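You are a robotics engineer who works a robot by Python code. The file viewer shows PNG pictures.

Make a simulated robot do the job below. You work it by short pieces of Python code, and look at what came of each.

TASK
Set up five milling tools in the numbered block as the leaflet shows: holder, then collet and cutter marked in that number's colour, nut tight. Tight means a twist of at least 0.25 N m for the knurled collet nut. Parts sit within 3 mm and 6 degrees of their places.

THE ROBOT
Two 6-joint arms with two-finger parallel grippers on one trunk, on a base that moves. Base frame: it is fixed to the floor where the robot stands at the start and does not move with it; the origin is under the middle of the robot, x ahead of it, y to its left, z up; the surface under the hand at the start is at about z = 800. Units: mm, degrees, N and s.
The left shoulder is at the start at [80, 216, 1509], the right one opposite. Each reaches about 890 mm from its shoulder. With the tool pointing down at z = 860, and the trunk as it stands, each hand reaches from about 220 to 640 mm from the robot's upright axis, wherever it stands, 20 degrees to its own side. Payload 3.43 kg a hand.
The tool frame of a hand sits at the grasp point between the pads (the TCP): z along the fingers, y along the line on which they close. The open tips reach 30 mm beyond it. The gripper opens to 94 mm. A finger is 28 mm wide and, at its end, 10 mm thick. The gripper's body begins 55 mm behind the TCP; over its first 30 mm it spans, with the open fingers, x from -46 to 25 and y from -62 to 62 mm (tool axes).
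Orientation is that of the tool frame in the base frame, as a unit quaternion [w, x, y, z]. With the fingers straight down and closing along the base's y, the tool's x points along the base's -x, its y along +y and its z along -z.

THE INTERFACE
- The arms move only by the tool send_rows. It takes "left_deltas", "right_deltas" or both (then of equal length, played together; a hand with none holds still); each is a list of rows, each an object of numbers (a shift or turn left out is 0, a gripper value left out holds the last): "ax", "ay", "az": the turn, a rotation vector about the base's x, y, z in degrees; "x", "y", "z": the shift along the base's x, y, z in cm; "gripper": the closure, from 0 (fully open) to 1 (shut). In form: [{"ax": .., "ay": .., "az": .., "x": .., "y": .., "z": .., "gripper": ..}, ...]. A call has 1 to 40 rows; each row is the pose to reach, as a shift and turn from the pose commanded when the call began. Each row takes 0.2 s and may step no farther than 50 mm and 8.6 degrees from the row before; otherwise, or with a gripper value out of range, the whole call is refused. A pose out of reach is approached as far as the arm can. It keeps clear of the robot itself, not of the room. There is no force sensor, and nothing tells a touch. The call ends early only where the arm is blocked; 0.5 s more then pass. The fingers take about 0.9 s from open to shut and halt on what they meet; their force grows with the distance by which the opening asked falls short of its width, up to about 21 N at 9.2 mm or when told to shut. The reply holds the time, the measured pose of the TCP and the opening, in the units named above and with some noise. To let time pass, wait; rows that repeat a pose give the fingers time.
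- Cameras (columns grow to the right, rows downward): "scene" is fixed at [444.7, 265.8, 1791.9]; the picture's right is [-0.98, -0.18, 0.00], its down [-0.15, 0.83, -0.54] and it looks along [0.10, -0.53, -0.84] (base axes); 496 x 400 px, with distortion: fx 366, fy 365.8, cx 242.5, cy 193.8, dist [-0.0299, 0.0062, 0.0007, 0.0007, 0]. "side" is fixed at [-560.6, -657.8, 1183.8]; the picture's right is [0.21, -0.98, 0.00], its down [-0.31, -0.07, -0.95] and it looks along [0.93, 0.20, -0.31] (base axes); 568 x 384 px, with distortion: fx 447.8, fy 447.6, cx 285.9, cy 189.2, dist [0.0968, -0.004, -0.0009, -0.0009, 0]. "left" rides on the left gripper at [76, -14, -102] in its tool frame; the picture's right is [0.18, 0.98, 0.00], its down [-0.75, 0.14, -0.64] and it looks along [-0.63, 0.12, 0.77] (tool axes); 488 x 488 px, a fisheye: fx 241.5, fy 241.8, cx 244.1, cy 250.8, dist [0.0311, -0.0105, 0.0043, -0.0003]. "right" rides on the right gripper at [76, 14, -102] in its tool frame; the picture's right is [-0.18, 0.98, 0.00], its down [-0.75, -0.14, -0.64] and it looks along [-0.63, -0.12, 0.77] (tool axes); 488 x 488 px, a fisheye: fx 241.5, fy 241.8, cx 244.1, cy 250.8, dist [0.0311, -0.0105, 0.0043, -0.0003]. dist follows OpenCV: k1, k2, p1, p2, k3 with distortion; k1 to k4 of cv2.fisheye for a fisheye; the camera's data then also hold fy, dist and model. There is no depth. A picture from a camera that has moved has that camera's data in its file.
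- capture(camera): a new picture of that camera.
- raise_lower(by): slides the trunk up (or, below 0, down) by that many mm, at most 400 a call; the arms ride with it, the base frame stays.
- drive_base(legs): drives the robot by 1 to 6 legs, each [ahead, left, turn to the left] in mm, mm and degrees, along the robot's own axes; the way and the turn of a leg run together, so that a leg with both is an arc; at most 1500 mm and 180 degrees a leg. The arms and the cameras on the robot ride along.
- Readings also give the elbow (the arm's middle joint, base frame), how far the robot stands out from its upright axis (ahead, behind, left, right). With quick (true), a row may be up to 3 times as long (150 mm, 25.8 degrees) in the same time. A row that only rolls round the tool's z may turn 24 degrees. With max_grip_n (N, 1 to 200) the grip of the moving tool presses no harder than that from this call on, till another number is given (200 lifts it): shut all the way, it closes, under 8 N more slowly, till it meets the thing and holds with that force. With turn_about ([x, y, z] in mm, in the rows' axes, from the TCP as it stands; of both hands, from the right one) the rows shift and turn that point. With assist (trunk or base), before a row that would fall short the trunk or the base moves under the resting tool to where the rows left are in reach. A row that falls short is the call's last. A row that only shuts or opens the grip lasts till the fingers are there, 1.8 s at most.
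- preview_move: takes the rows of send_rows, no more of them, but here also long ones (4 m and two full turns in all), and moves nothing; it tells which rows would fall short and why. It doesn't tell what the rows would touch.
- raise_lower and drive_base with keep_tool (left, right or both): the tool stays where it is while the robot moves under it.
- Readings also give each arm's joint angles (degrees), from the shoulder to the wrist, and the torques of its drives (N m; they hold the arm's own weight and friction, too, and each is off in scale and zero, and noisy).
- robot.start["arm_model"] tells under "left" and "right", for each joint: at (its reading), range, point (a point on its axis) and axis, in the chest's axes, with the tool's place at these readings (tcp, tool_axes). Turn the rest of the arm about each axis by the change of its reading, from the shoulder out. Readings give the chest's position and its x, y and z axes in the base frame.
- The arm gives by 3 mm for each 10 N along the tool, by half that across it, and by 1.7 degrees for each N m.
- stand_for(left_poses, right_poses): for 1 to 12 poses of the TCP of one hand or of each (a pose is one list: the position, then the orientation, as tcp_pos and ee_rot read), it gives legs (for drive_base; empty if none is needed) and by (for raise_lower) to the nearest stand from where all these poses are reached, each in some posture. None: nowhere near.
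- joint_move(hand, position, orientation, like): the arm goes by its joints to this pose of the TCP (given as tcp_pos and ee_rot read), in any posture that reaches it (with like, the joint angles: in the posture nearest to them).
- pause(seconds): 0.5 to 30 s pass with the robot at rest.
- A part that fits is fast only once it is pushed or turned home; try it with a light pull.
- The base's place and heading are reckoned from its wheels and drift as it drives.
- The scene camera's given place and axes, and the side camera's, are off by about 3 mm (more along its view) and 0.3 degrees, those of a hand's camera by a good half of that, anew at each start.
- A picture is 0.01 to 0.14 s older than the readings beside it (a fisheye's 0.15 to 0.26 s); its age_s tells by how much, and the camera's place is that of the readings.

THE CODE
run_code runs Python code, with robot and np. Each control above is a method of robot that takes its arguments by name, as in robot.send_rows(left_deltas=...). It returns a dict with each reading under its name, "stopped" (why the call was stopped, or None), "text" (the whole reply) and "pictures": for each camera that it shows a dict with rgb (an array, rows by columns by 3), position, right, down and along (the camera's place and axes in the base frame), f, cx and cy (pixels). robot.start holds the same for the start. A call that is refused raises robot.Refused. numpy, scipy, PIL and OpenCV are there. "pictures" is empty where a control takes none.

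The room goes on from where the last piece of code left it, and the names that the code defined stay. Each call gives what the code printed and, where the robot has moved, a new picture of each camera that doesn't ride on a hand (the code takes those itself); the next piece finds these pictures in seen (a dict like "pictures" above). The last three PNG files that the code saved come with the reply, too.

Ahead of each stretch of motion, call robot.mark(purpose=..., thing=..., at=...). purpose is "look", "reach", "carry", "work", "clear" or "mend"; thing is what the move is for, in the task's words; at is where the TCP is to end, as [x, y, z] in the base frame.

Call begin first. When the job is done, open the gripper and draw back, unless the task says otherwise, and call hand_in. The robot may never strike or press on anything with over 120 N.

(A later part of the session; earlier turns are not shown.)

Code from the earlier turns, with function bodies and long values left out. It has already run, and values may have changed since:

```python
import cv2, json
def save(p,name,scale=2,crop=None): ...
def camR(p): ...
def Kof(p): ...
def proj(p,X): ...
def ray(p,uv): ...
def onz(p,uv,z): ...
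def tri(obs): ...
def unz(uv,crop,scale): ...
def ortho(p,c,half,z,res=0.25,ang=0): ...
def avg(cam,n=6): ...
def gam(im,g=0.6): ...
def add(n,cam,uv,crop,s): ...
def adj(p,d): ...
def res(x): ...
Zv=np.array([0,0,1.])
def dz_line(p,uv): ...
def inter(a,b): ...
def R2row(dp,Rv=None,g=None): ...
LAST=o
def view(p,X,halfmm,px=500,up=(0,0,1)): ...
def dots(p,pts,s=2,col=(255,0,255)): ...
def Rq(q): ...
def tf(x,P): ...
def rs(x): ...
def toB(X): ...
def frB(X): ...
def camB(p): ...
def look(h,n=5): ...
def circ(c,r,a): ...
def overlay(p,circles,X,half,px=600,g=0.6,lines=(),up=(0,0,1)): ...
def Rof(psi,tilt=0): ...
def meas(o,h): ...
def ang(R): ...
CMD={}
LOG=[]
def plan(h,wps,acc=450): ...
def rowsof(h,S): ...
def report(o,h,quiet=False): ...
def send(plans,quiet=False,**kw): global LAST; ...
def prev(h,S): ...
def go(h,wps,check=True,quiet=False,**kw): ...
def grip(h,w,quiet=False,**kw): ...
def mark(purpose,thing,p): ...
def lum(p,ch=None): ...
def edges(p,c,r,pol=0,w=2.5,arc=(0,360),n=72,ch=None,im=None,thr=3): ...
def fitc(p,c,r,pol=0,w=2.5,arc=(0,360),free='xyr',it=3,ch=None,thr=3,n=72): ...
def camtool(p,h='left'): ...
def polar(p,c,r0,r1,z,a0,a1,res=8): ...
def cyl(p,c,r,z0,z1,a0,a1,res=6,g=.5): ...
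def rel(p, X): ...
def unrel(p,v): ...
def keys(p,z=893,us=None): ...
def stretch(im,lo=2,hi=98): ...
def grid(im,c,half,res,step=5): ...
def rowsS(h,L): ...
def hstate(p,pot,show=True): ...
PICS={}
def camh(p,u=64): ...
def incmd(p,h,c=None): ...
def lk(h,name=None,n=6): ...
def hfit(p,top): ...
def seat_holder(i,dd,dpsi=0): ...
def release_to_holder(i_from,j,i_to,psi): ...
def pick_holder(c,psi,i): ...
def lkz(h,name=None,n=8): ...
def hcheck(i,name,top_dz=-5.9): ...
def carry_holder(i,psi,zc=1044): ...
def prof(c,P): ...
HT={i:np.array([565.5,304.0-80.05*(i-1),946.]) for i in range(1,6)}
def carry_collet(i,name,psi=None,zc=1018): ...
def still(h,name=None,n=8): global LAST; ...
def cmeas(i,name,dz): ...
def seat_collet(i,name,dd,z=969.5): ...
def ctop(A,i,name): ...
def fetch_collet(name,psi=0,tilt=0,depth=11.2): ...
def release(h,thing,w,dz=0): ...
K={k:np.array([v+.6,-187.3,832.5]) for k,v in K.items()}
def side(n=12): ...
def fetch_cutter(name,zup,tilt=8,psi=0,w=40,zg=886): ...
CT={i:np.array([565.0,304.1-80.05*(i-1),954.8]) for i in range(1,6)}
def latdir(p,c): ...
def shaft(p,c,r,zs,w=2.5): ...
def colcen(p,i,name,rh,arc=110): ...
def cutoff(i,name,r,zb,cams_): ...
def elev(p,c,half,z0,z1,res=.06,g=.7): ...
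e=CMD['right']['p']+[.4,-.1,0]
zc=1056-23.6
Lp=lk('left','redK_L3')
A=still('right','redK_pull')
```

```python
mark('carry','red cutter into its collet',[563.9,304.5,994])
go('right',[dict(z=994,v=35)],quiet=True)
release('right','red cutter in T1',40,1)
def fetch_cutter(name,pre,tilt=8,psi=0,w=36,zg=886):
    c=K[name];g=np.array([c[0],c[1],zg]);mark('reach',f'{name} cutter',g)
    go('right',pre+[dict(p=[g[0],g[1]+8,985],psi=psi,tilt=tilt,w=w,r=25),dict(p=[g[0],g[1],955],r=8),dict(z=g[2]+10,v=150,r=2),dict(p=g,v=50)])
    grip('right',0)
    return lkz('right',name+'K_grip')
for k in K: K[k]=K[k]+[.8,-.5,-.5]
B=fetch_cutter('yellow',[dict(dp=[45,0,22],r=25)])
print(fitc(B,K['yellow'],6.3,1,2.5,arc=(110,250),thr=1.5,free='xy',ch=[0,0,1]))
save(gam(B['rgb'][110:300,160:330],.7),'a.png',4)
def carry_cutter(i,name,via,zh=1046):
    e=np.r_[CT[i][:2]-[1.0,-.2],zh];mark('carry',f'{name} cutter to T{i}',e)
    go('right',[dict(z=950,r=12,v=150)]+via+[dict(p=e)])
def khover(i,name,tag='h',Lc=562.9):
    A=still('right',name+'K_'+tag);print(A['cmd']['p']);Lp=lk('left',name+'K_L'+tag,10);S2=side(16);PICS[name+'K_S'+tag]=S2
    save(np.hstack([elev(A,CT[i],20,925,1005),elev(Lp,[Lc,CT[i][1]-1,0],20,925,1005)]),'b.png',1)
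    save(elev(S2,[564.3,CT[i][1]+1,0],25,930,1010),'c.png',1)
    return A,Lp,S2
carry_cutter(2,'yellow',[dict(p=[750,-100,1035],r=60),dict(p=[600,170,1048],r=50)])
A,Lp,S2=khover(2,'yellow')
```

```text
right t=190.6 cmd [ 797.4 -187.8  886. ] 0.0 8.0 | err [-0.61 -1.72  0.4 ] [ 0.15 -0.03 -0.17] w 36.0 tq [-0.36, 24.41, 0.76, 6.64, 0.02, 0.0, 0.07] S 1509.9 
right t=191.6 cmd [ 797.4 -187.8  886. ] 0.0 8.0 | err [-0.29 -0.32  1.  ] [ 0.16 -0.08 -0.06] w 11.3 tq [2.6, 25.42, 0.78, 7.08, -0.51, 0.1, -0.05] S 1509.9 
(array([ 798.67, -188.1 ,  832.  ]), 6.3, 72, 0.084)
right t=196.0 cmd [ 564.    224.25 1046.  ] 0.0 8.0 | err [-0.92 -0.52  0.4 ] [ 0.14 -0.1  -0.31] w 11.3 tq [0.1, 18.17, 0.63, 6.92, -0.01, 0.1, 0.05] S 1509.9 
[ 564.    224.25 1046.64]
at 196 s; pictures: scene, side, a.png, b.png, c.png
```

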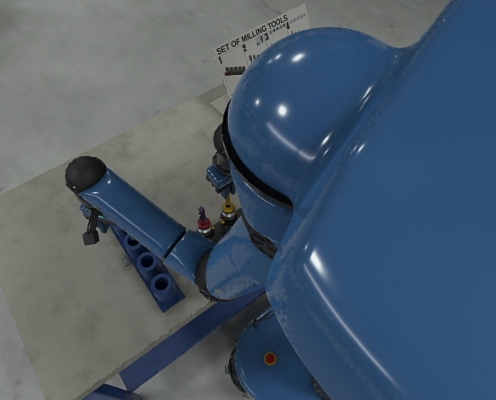

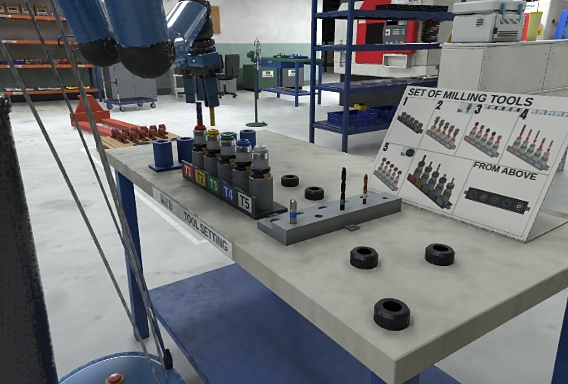

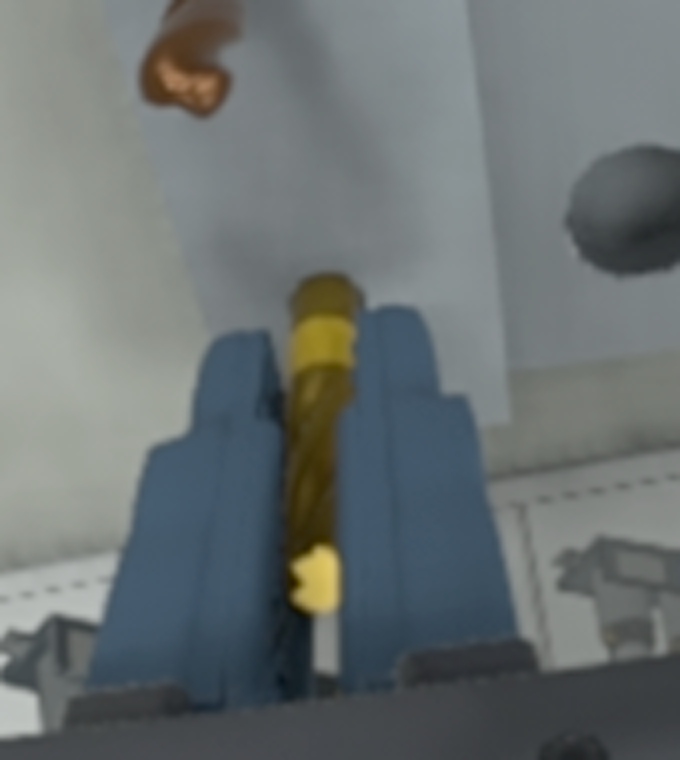

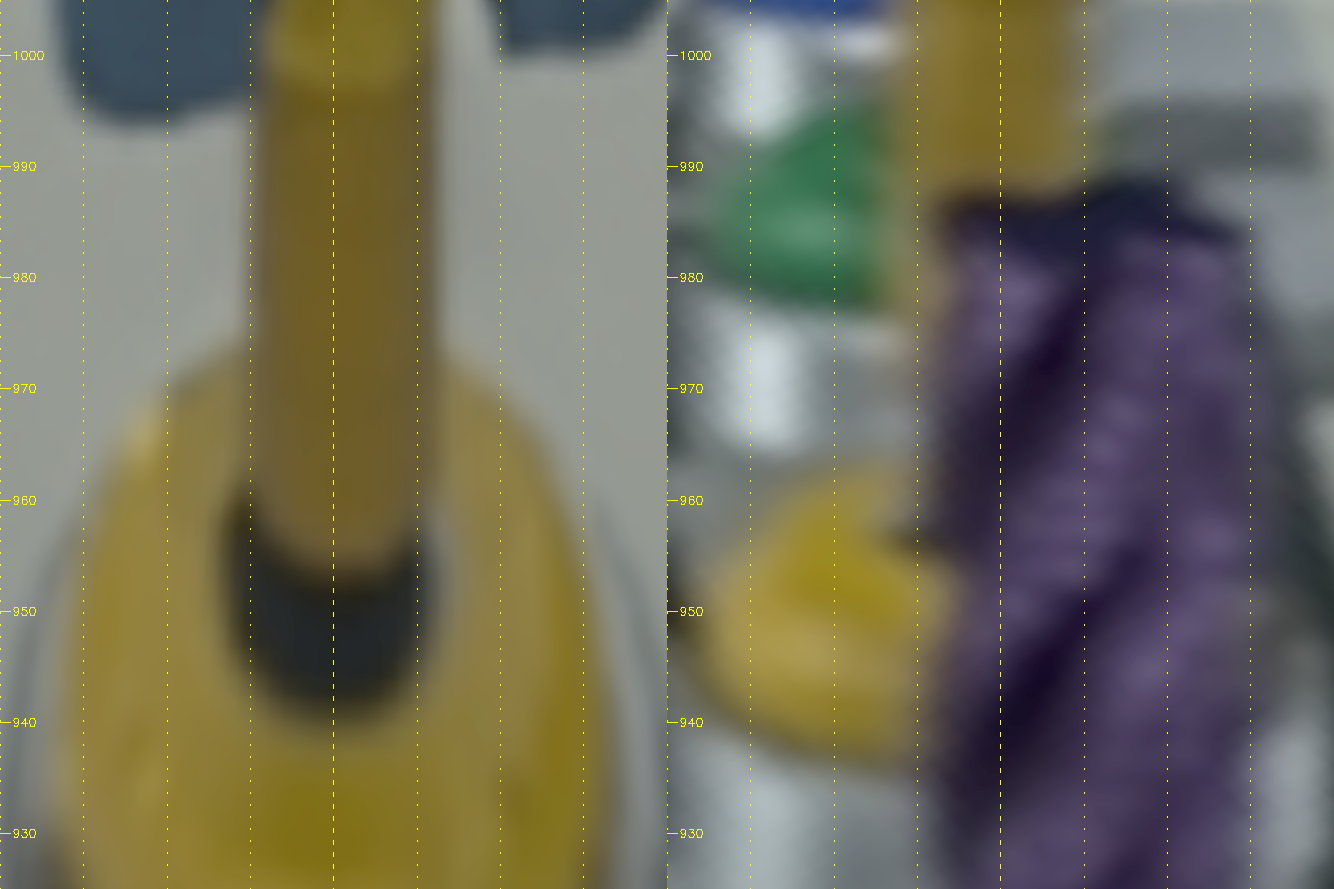

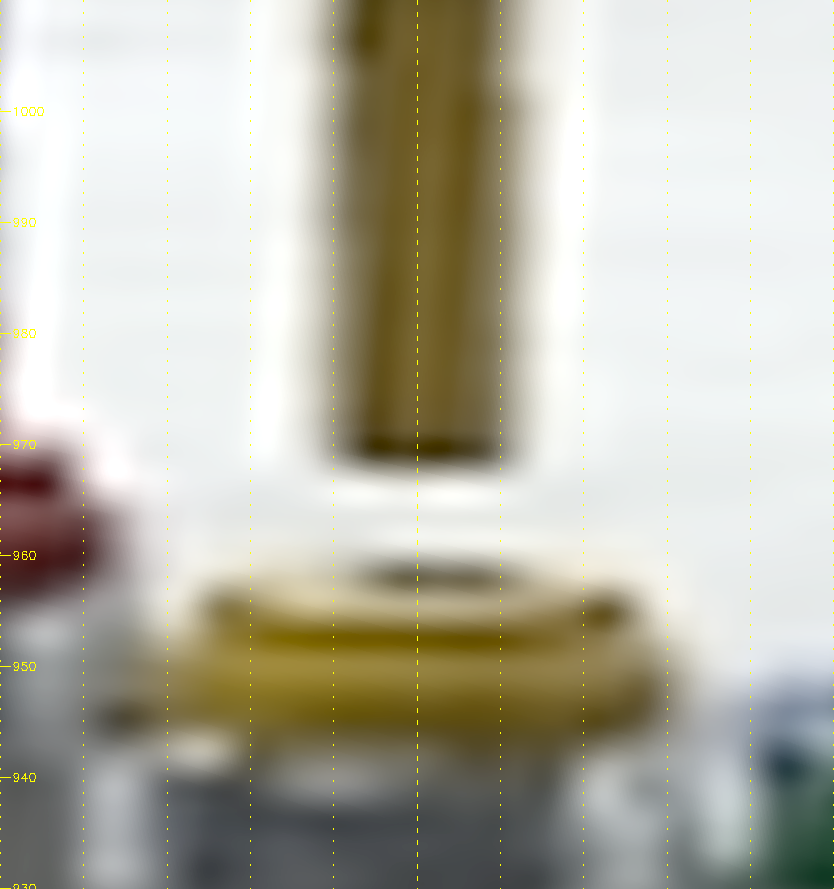

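```python
def kdiff(i,name,rh,rb,Bp,Ap,zrack=832.,rr=None,arc=75):
    a=np.degrees(np.arctan2(*(Ap['position']-CT[i])[[1,0]]))
    ch={'red':[1,0,0],'yellow':[1,0,0],'blue':[0,0,1],'green':[0,1,0],'white':None}[name]
    h=fitc(Ap,CT[i],rh,1,2.2,arc=(a-arc,a+arc),ch=ch,thr=1.5,free='xy');h2=fitc(Ap,CT[i],rh,1,2.2,arc=(a-arc-20,a+arc+20),ch=ch,thr=1.5,free='xyr')
    n=fitc(Ap,HT[i]-[0,0,15],19.8,-1,3,arc=(a-60,a+60),free='xy',thr=1.5)
    b=fitc(Bp,np.r_[K[name][:2],zrack],rb,1,2.5,arc=(110,250),thr=1.5,free='xy',ch=[0,0,1] if name in('yellow','white') else None)
    ax=b[0]-Bp['cmd']['p']+Ap['cmd']['p']
    print('hole',h,h2,'nose',n,'\naxis',ax,'axis-hole',(ax-h[0])[:2],'axis-nose',(ax-n[0])[:2])
kdiff(1,'red',8.75,8.2,PICS['redK_grip'],PICS['redK_hover'])
kdiff(2,'yellow',6.75,6.2,PICS['yellowK_grip'],A)
print(fitc(PICS['T2rel'],CT[2],6.7,1,2.2,arc=(70,290),ch=[1,0,0]),fitc(PICS['T3rel'],CT[3],4.7,1,2.2,arc=(70,290),ch=[0,1,0]),fitc(PICS['T4rel'],CT[4],7.7,1,2.2,arc=(100,320),ch=[0,0,1]),fitc(PICS['T5rel'],CT[5],3.7,1,2.2,arc=(80,300)))
```

```text
hole (array([564.8 , 303.65, 954.8 ]), 8.75, 72, 0.009) (array([564.87, 303.61, 954.8 ]), np.float64(8.82), 72, 0.007) nose (array([564.14, 304.27, 928.5 ]), 19.8, 65, 0.075) 
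axis [ 565.32  303.81 1002.95] axis-hole [0.53 0.16] axis-nose [ 1.18 -0.46]
hole (array([564.77, 224.22, 954.8 ]), 6.75, 72, 0.011) (array([564.42, 224.39, 954.8 ]), np.float64(6.42), 72, 0.089) nose (array([564.11, 224.07, 928.5 ]), 19.8, 65, 0.147) 
axis [565.15 223.96 991.7 ] axis-hole [ 0.39 -0.26] axis-nose [ 1.04 -0.11]
(array([565.66, 223.63, 954.8 ]), np.float64(6.97), 71, 0.018) (array([565.13, 143.5 , 954.8 ]), np.float64(5.36), 72, 0.119) (array([566.66,  64.  , 954.8 ]), np.float64(7.45), 72, 0.113) (array([565.22, -15.95, 954.8 ]), np.float64(4.92), 62, 0.03)
at 196 s; pictures: none, as the robot has not moved
```

```python
def insert(i,name,dd,zc=1033.,zend=993.5,probe=5):
    e=CMD['right']['p']+np.r_[dd,0];mark('carry',f'{name} cutter into its collet',[e[0],e[1],zend])
    go('right',[dict(p=[e[0],e[1],min(zc+6,CMD['right']['p'][2]-1)],v=40,r=2),dict(z=zc+2,v=30,r=1),dict(z=zc-probe,v=15)])
    tq=LAST['right_joint torques'];z=LOG[-1][2][2]
    if z-(zc-probe)<2.6 and tq[3]>6.2:
        go('right',[dict(z=zend+8,v=45,r=1),dict(z=zend,v=20)]);return True
    return False
ok=insert(2,'yellow',[.5,.8]);print(ok)
A=lkz('right','yellowK_seat');print(A['cmd']['p']);save(gam(A['rgb'][130:280,180:310],.6),'a.png',5)
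```

```text
right t=197.7 cmd [ 564.5   225.05 1028.  ] 0.0 8.0 | err [-1.19 -0.54 -0.2 ] [ 0.14 -0.1  -0.31] w 11.3 tq [0.27, 17.18, 0.69, 7.58, -0.1, 0.21, 0.03] S 1509.9 
right t=199.1 cmd [564.5  225.05 993.5 ] 0.0 8.0 | err [-0.4  -0.21  2.5 ] [ 0.14 -0.1  -0.31] w 11.3 tq [0.02, 15.17, 0.75, 5.1, -0.04, 0.35, 0.09] S 1508.5 
True
[564.5  225.05 995.99]
at 199 s; pictures: scene, side, a.png
```

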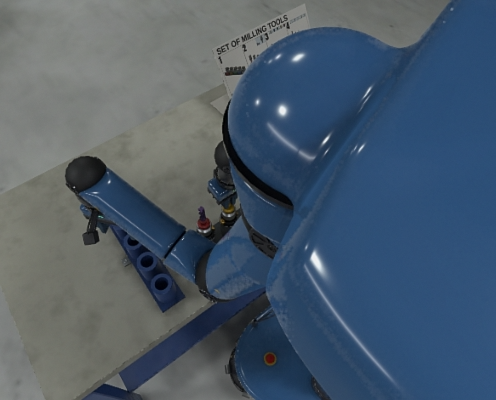

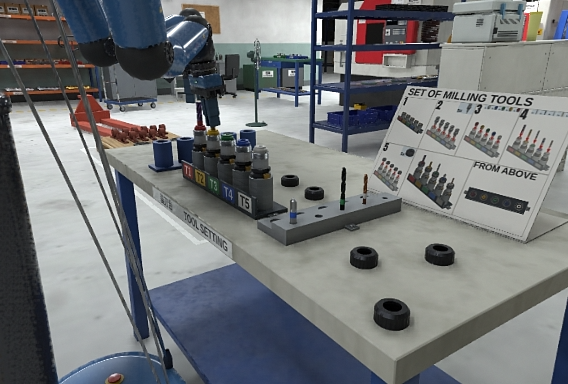

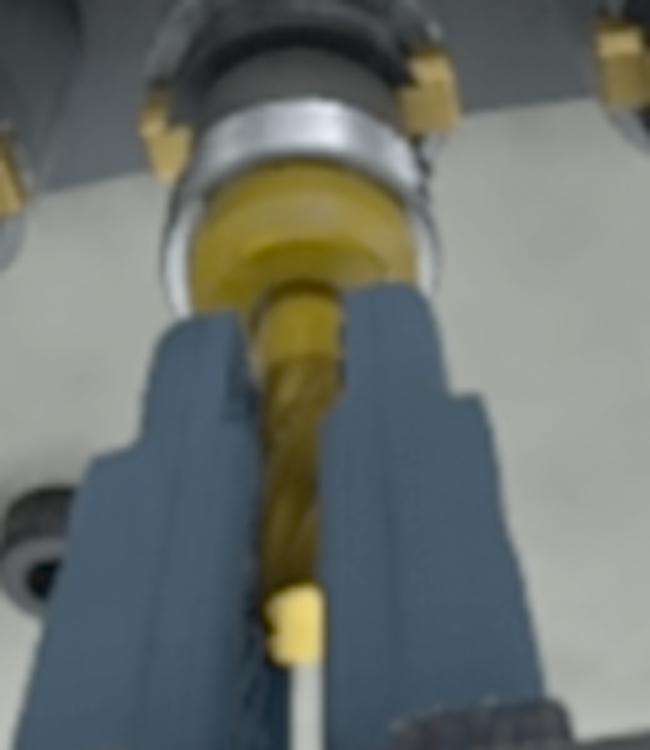

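```python
release('right','yellow cutter in T2',36,1.5)
B=fetch_cutter('green',[dict(dp=[45,0,22],r=25)],w=32)
save(gam(B['rgb'][110:300,160:330],.7),'a.png',4)
CT[3]=np.array([564.9,143.6,954.8])
carry_cutter(3,'green',[dict(p=[650,-100,1035],r=60),dict(p=[590,90,1047],r=40)],zh=1044)
A,Lp,S2=khover(3,'green')
kdiff(3,'green',5.4,4.7,B,A)
```

```text
right t=204.4 cmd [ 665.6 -187.8  886. ] 0.0 8.0 | err [ 0.64 -0.5   0.7 ] [-0.1  -0.14 -0.19] w 32.2 tq [-0.2, 15.1, 0.7, 7.32, 0.05, 0.08, 0.03] S 1508.4 
right t=205.2 cmd [ 665.6 -187.8  886. ] 0.0 8.0 | err [ 0.94 -0.08  0.4 ] [-0.05 -0.08 -0.05] w 9.5 tq [0.74, 16.01, 0.69, 7.12, -0.08, 0.1, -0.02] S 1508.4 
right t=209.1 cmd [ 563.9  143.8 1044. ] 0.0 8.0 | err [-1.03 -2.11  0.4 ] [-0.1  -0.14 -0.19] w 9.4 tq [-0.53, 14.42, 0.75, 7.5, 0.03, -0.01, 0.08] S 1508.4 
[ 563.9   143.8  1044.44]
hole (array([564.68, 144.61, 954.8 ]), 5.4, 72, 0.093) (array([564.81, 144.51, 954.8 ]), np.float64(5.53), 72, 0.078) nose (array([564.78, 143.86, 928.5 ]), 19.8, 65, 0.121) 
axis [564.07 143.23 989.35] axis-hole [-0.61 -1.38] axis-nose [-0.7  -0.63]
at 210 s; pictures: scene, side, a.png, b.png, c.png
```

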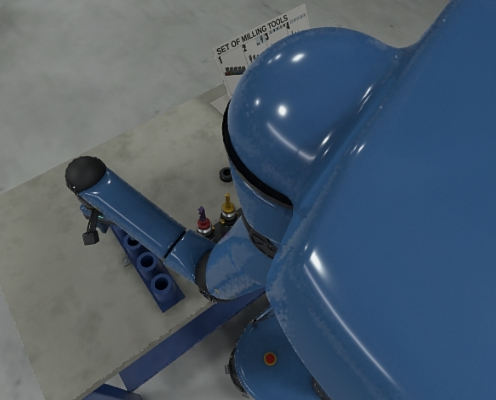

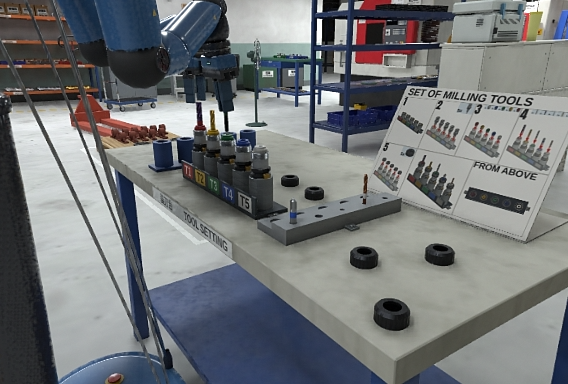

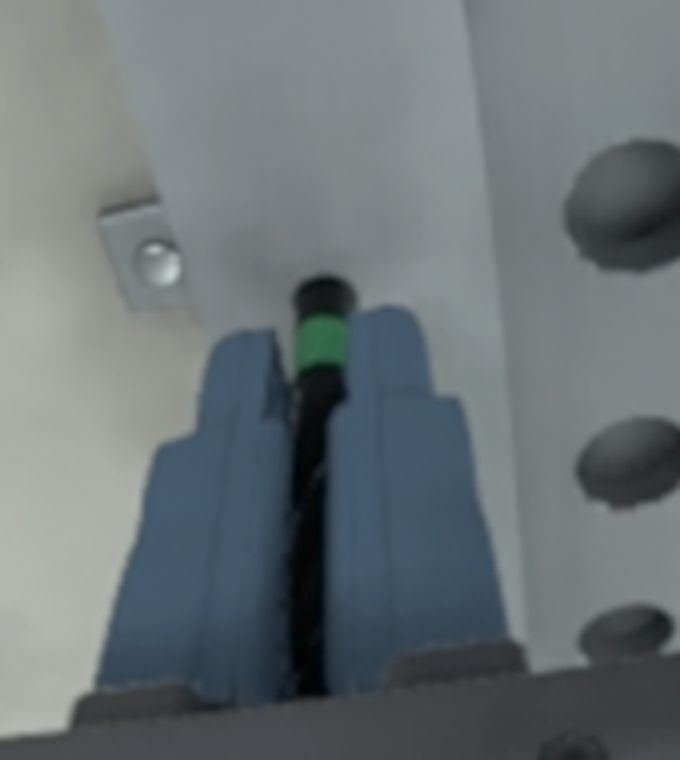

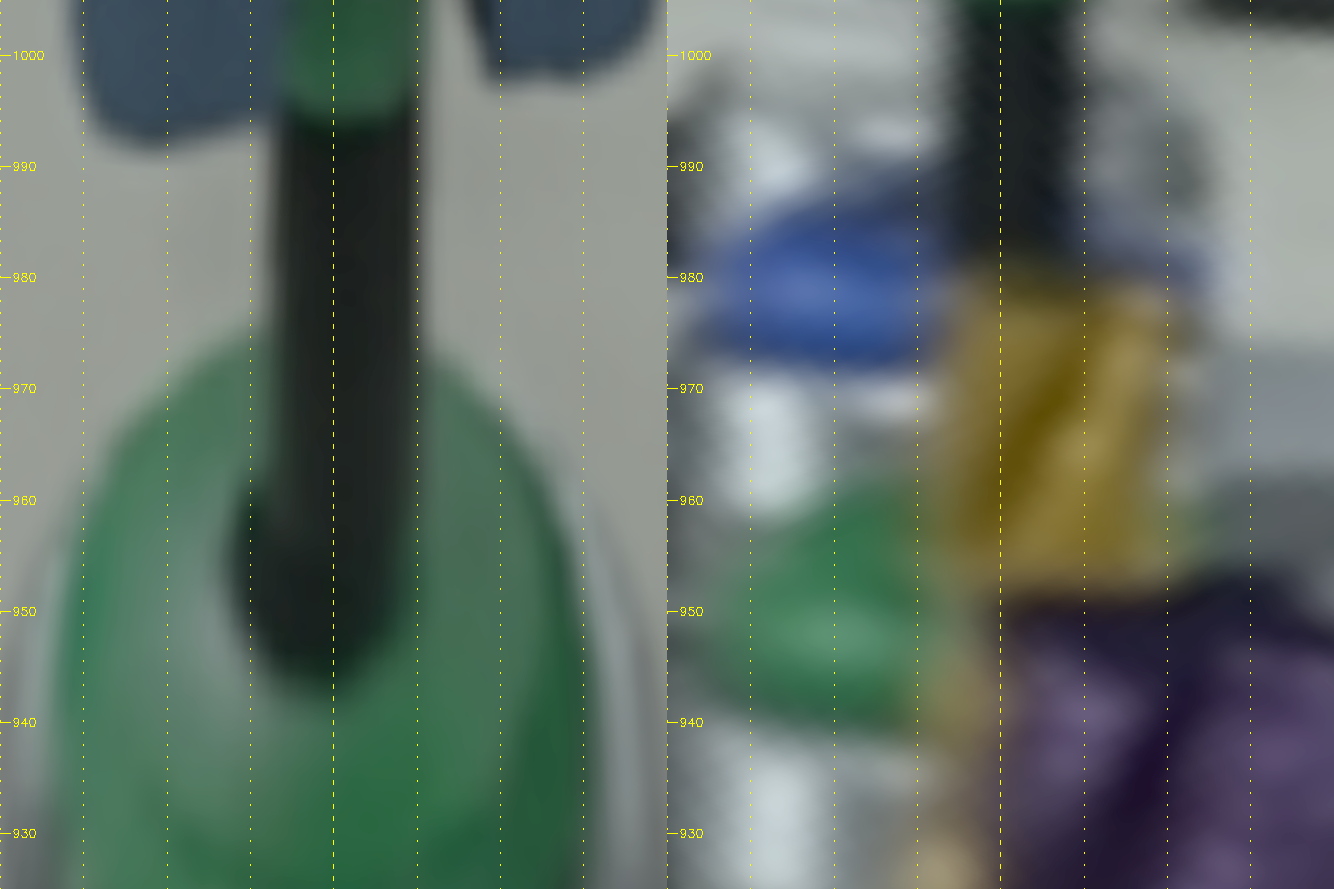

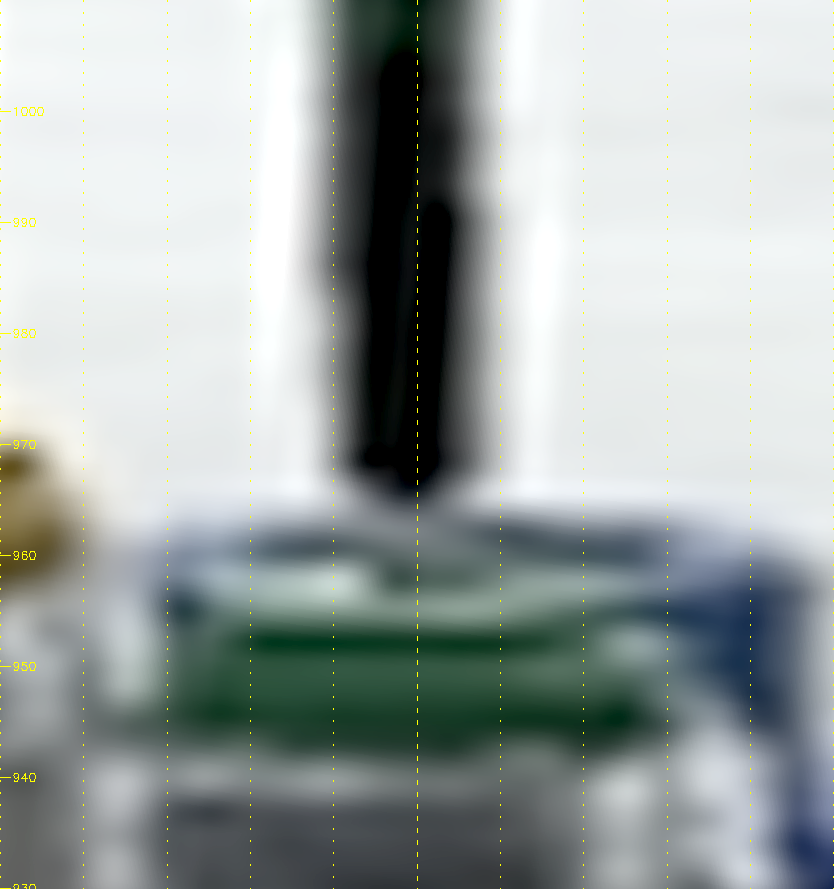

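```python
ok=insert(3,'green',[1.5,1.35]);print(ok)
A=lkz('right','greenK_seat');print(A['cmd']['p']);save(gam(A['rgb'][130:280,180:310],.6),'a.png',5)
```

```text
right t=210.7 cmd [ 565.4   145.15 1028.  ] 0.0 8.0 | err [-1.1  -0.18 -0.3 ] [-0.05 -0.19 -0.09] w 9.4 tq [0.07, 14.74, 0.7, 7.11, -0.18, 0.13, 0.04] S 1508.4 
right t=212.2 cmd [565.4  145.15 993.5 ] 0.0 8.0 | err [-0.07 -1.41  3.  ] [ 0.06 -0.08 -0.06] w 9.4 tq [-0.38, 11.26, 0.56, 5.16, 0.02, 0.23, 0.08] S 1508.9 
True
[565.4  145.15 996.54]
at 212 s; pictures: scene, side, a.png
```

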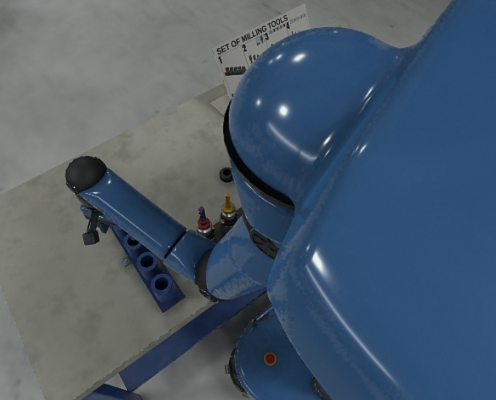

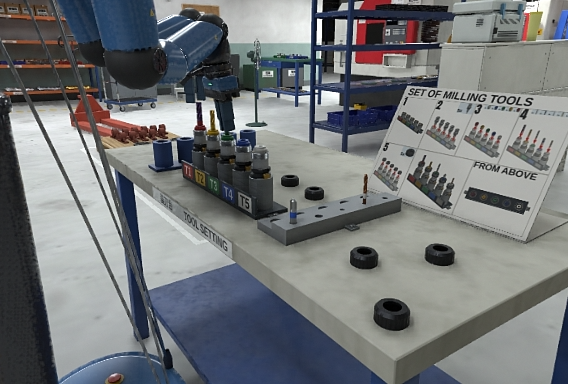

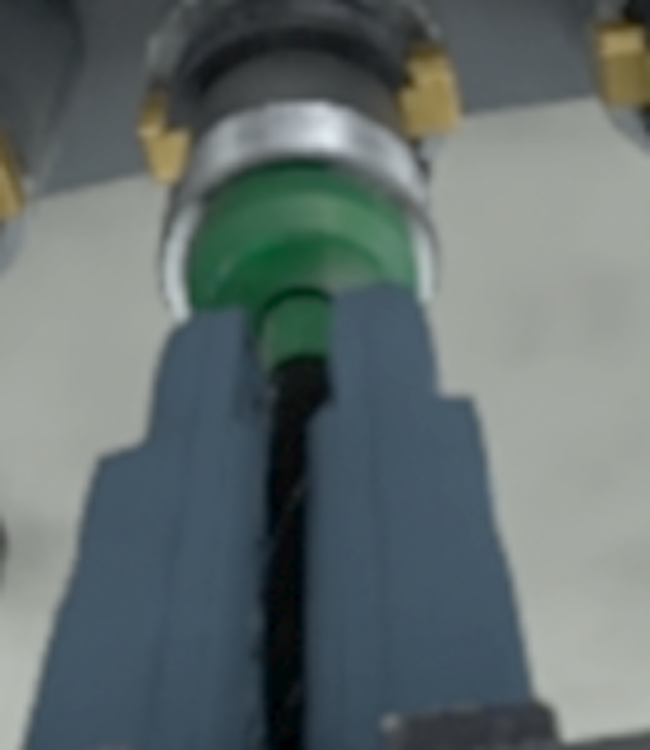

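```python
release('right','green cutter in T3',34,1.5)
B=fetch_cutter('blue',[dict(dp=[50,0,24],r=25),dict(p=[595,20,1015],r=50)],w=36,zg=884)
save(gam(B['rgb'][110:300,160:330],.7),'a.png',4)
CT[4]=np.array([565.2,63.9,954.8])
carry_cutter(4,'blue',[dict(p=[538,-130,1045],r=50),dict(p=[555,10,1046],r=30)],zh=1042)
A,Lp,S2=khover(4,'blue')
kdiff(4,'blue',7.6,7.2,B,A)
```

```text
right t=217.7 cmd [ 533.8 -187.8  884. ] 0.0 8.0 | err [ 0.31 -0.22  1.  ] [0.18 0.2  0.17] w 35.6 tq [-0.18, 6.55, 0.59, 7.38, 0.11, 0.09, 0.05] S 1507.5 
right t=218.5 cmd [ 533.8 -187.8  884. ] 0.0 8.0 | err [ 0.53 -0.16  1.4 ] [0.18 0.2  0.17] w 13.1 tq [0.1, 6.89, 0.71, 6.89, 0.09, 0.11, 0.04] S 1507.5 
right t=222.0 cmd [ 564.2   64.1 1042. ] 0.0 8.0 | err [-1.03 -1.22  0.9 ] [0.06 0.24 0.07] w 13.1 tq [0.64, 9.93, 0.69, 7.32, 0.02, 0.13, -0.04] S 1507.5 
[ 564.2    64.1  1042.51]
hole (array([565.36,  65.41, 954.8 ]), 7.6, 66, 0.087) (array([565.9 ,  65.01, 954.8 ]), np.float64(8.21), 64, 0.082) nose (array([564.61,  65.12, 928.5 ]), 19.8, 64, 0.142) 
axis [563.58  63.17 989.71] axis-hole [-1.78 -2.24] axis-nose [-1.04 -1.95]
at 222 s; pictures: scene, side, a.png, b.png, c.png
```

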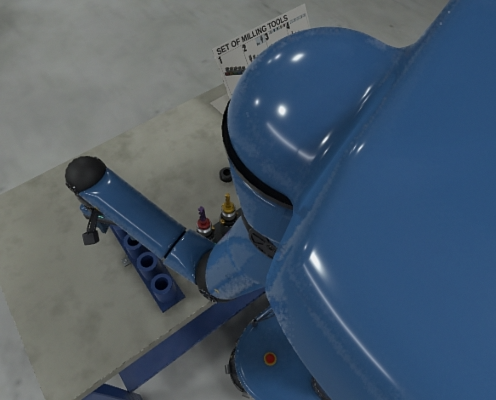

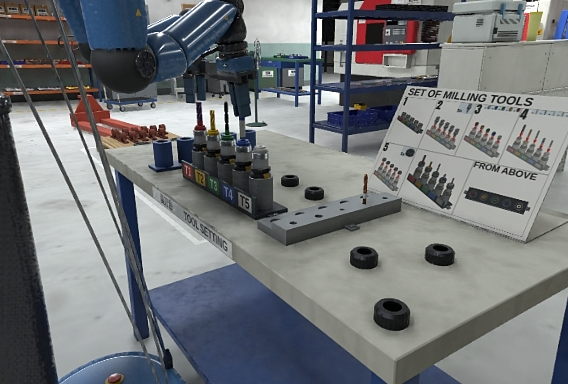

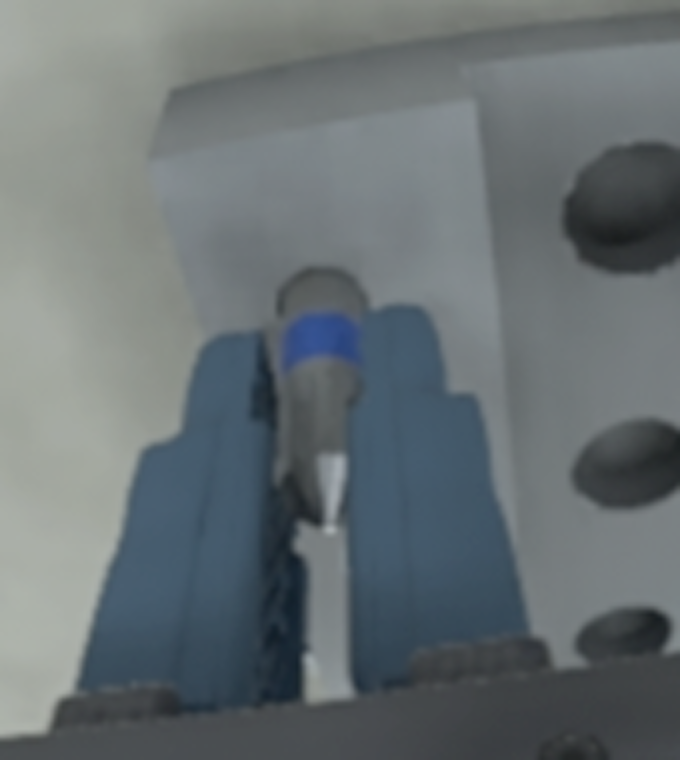

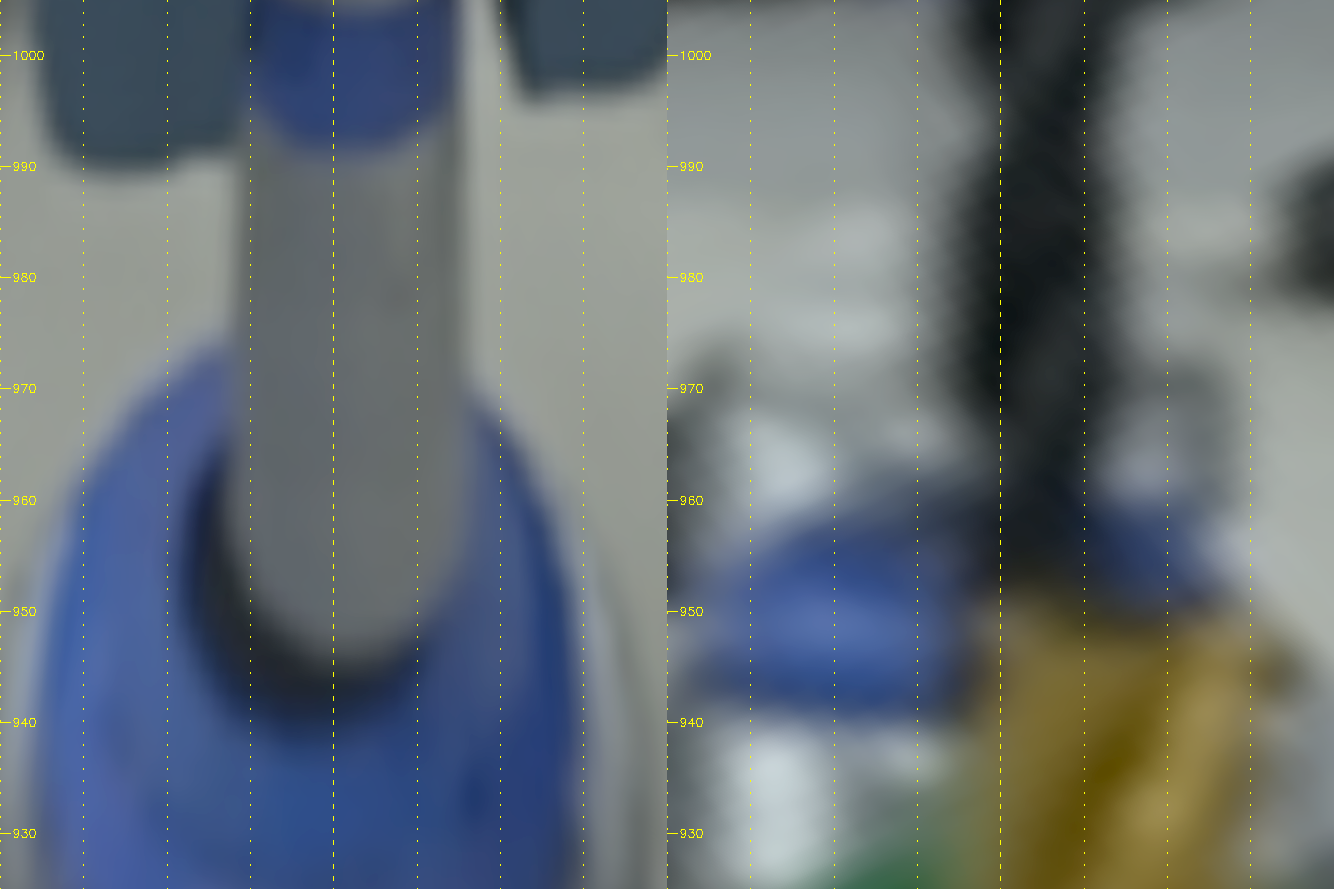

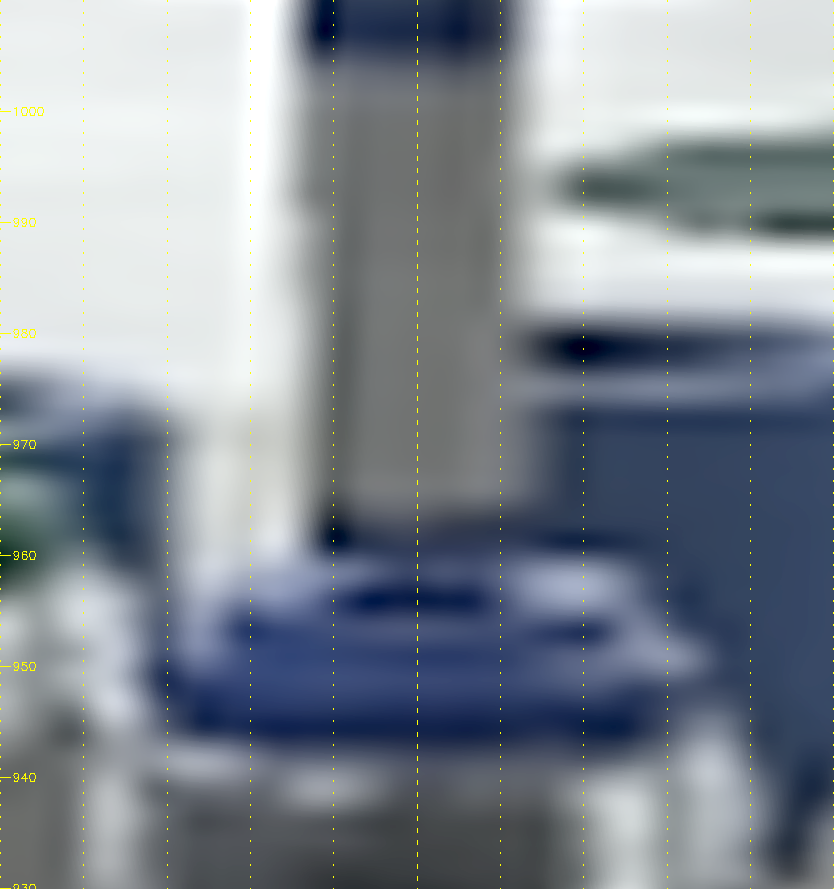

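```python
e=CMD['right']['p']+[2.1,2.0,0];e[2]=1036;mark('carry','blue cutter into its collet',e)
go('right',[dict(p=e,v=25)])
A,Lp,S2=khover(4,'blue','h2')
```

```text
right t=223.2 cmd [ 566.3   66.1 1036. ] 0.0 8.0 | err [-0.03 -0.83  0.4 ] [0.06 0.24 0.07] w 13.1 tq [-0.3, 11.27, 0.58, 7.13, -0.06, 0.09, 0.06] S 1507.5 
[ 566.3    66.1  1036.04]
at 224 s; pictures: scene, side, b.png, c.png
```

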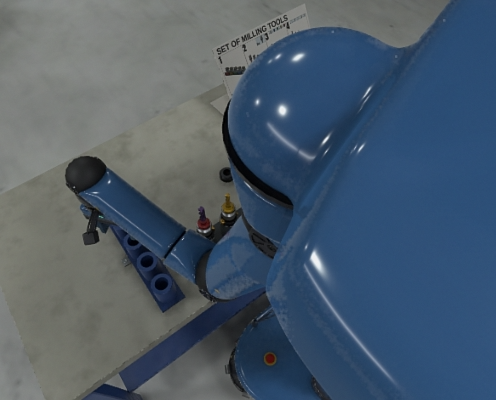

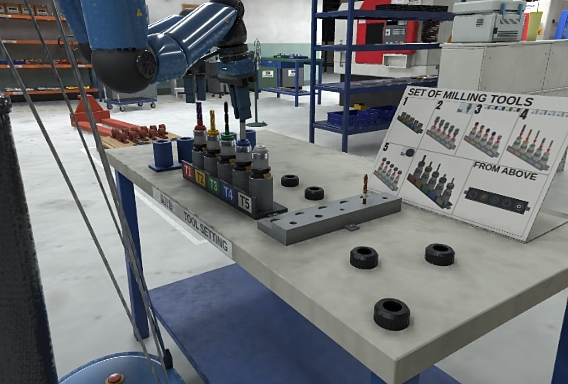

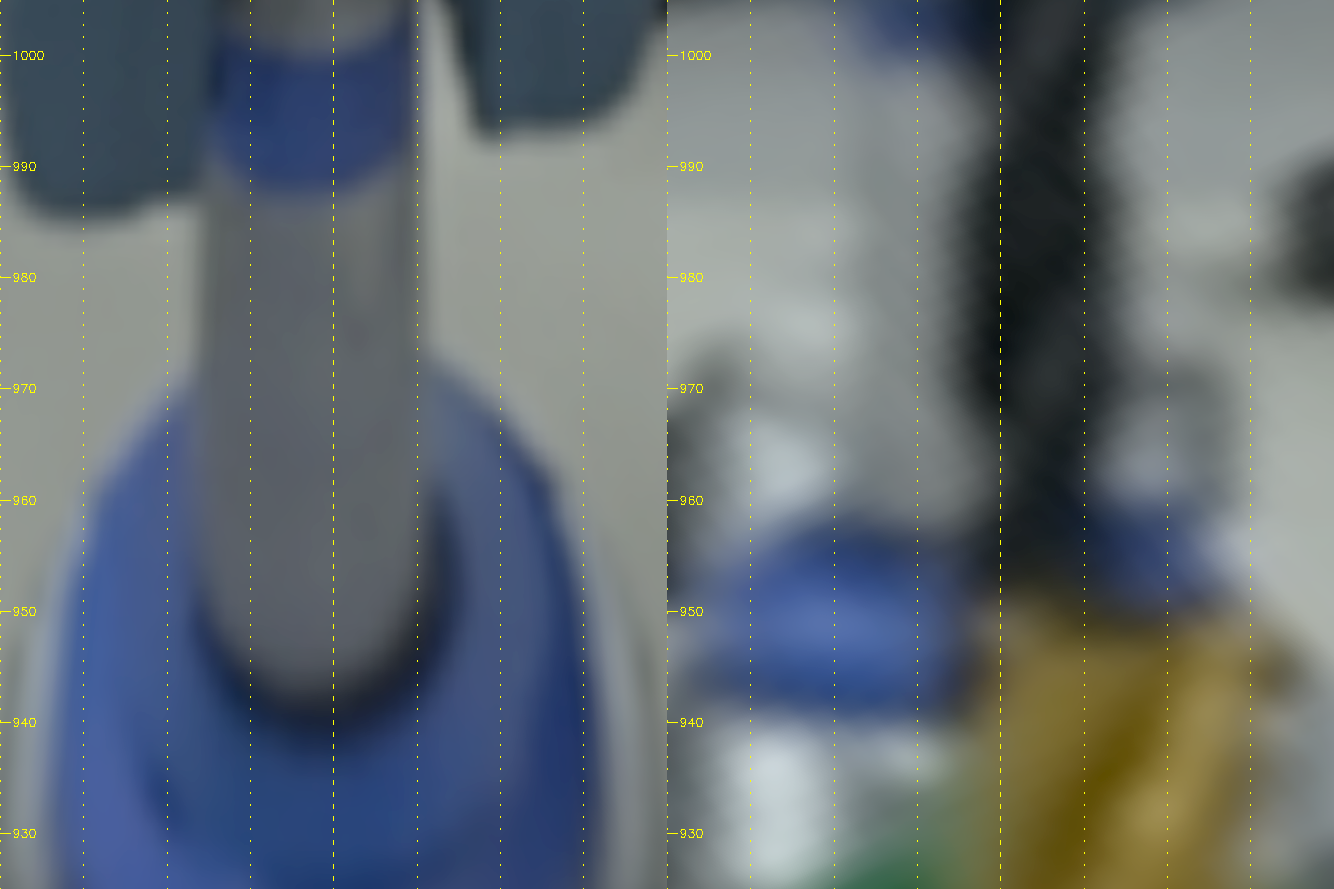

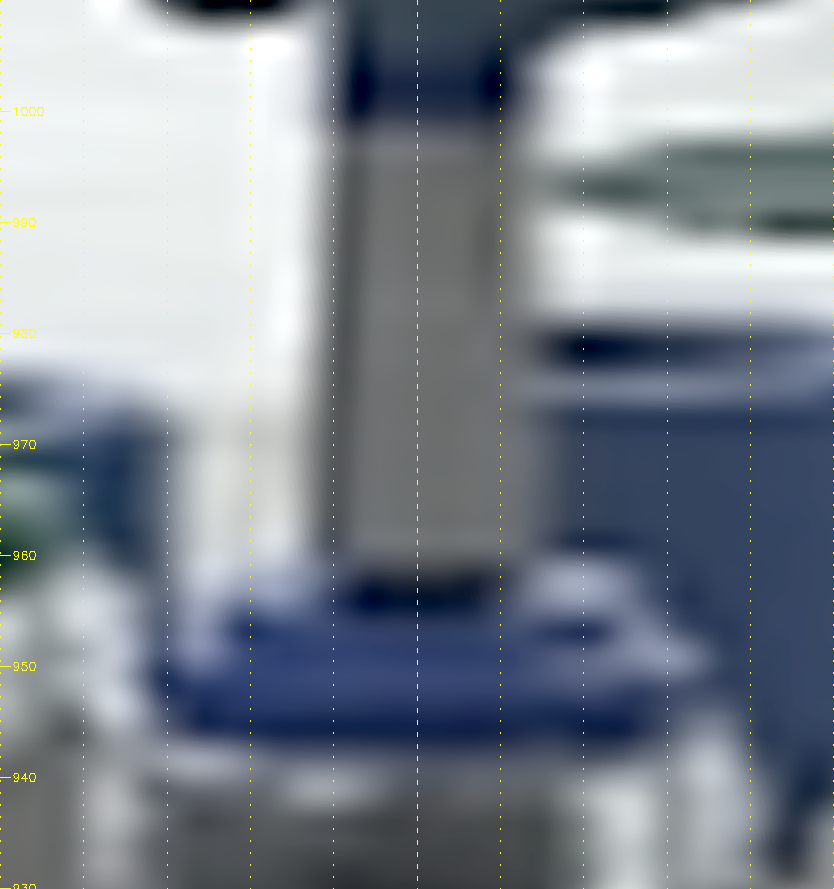

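```python
ok=insert(4,'blue',[0,-.7],zc=1031.5,zend=991.5);print(ok)
A=lkz('right','blueK_seat');print(A['cmd']['p']);save(gam(A['rgb'][130:280,180:310],.6),'a.png',5)
```

```text
right t=224.7 cmd [ 566.3   65.4 1026.5] 0.0 8.0 | err [0.49 0.49 1.1 ] [ 0.06  0.03 -0.01] w 13.1 tq [0.15, 10.7, 0.57, 7.09, -0.07, 0.21, 0.04] S 1507.5 
right t=226.1 cmd [566.3  65.4 991.5] 0.0 8.0 | err [-1.47 -1.08  2.7 ] [0.19 0.37 0.36] w 13.1 tq [-0.09, 6.49, 0.65, 5.22, -0.02, -0.09, 0.04] S 1508.0 
True
[566.3   65.4  994.24]
at 226 s; pictures: scene, side, a.png
```

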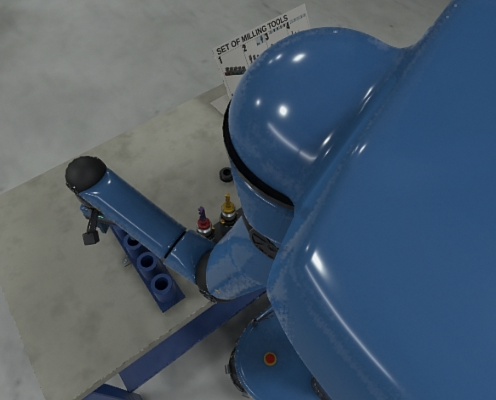

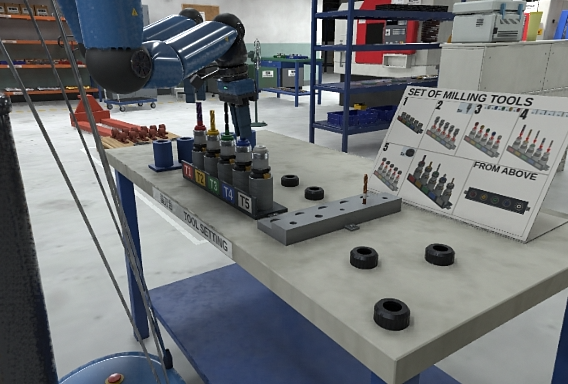

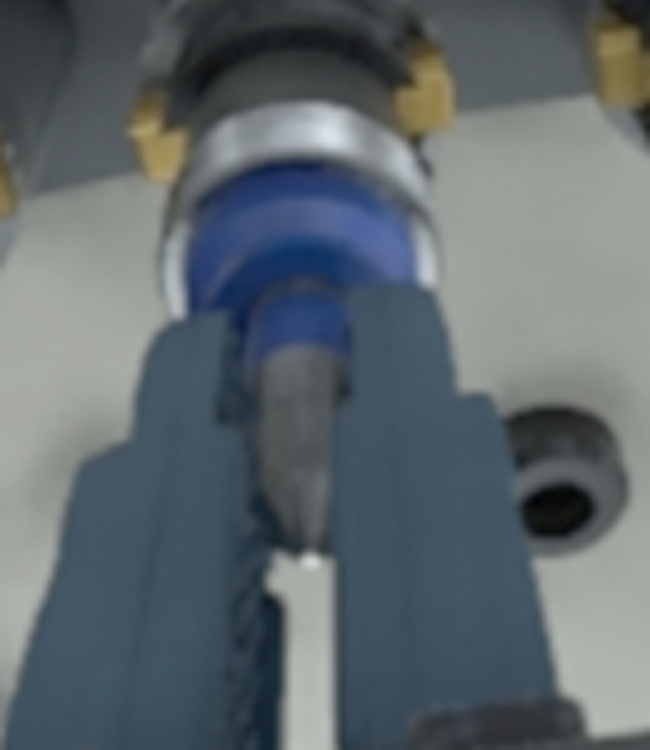

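```python
release('right','blue cutter in T4',36,1.5)
B=fetch_cutter('white',[dict(dp=[45,-2,18],r=25)],w=32)
save(gam(B['rgb'][110:300,160:330],.7),'a.png',4)
CT[5]=np.array([565.3,-15.6,954.8])
carry_cutter(5,'white',[dict(p=[680,-125,1038],r=50),dict(p=[600,-50,1046],r=30)],zh=1041)
A,Lp,S2=khover(5,'white')
kdiff(5,'white',4.8,4.2,B,A)
```

```text
right t=230.7 cmd [ 731.7 -187.8  886. ] 0.0 8.0 | err [ 0.06 -2.46  1.3 ] [-0.08 -0.16  0.17] w 32.1 tq [0.12, 19.47, 0.7, 7.4, 0.07, 0.07, 0.02] S 1507.9 
right t=231.5 cmd [ 731.7 -187.8  886. ] 0.0 8.0 | err [-0.8  -0.25  0.9 ] [-0.08 -0.16  0.17] w 7.2 tq [0.51, 19.96, 0.61, 6.93, 0.02, 0.01, -0.01] S 1507.9 
right t=234.9 cmd [ 564.3  -15.4 1041. ] 0.0 8.0 | err [-0.69 -0.67  1.6 ] [-0.08 -0.01  0.1 ] w 7.1 tq [0.73, 8.68, 0.67, 6.83, 0.11, 0.06, -0.02] S 1507.9 
[ 564.3   -15.4  1042.07]
hole (array([564.89, -14.69, 954.8 ]), 4.8, 72, 0.012) (array([565.  , -14.71, 954.8 ]), np.float64(4.89), 72, 0.008) nose (array([564.59, -14.67, 928.5 ]), 19.8, 64, 0.102) 
axis [564.4  -15.79 987.63] axis-hole [-0.49 -1.11] axis-nose [-0.19 -1.12]
at 235 s; pictures: scene, side, a.png, b.png, c.png
```

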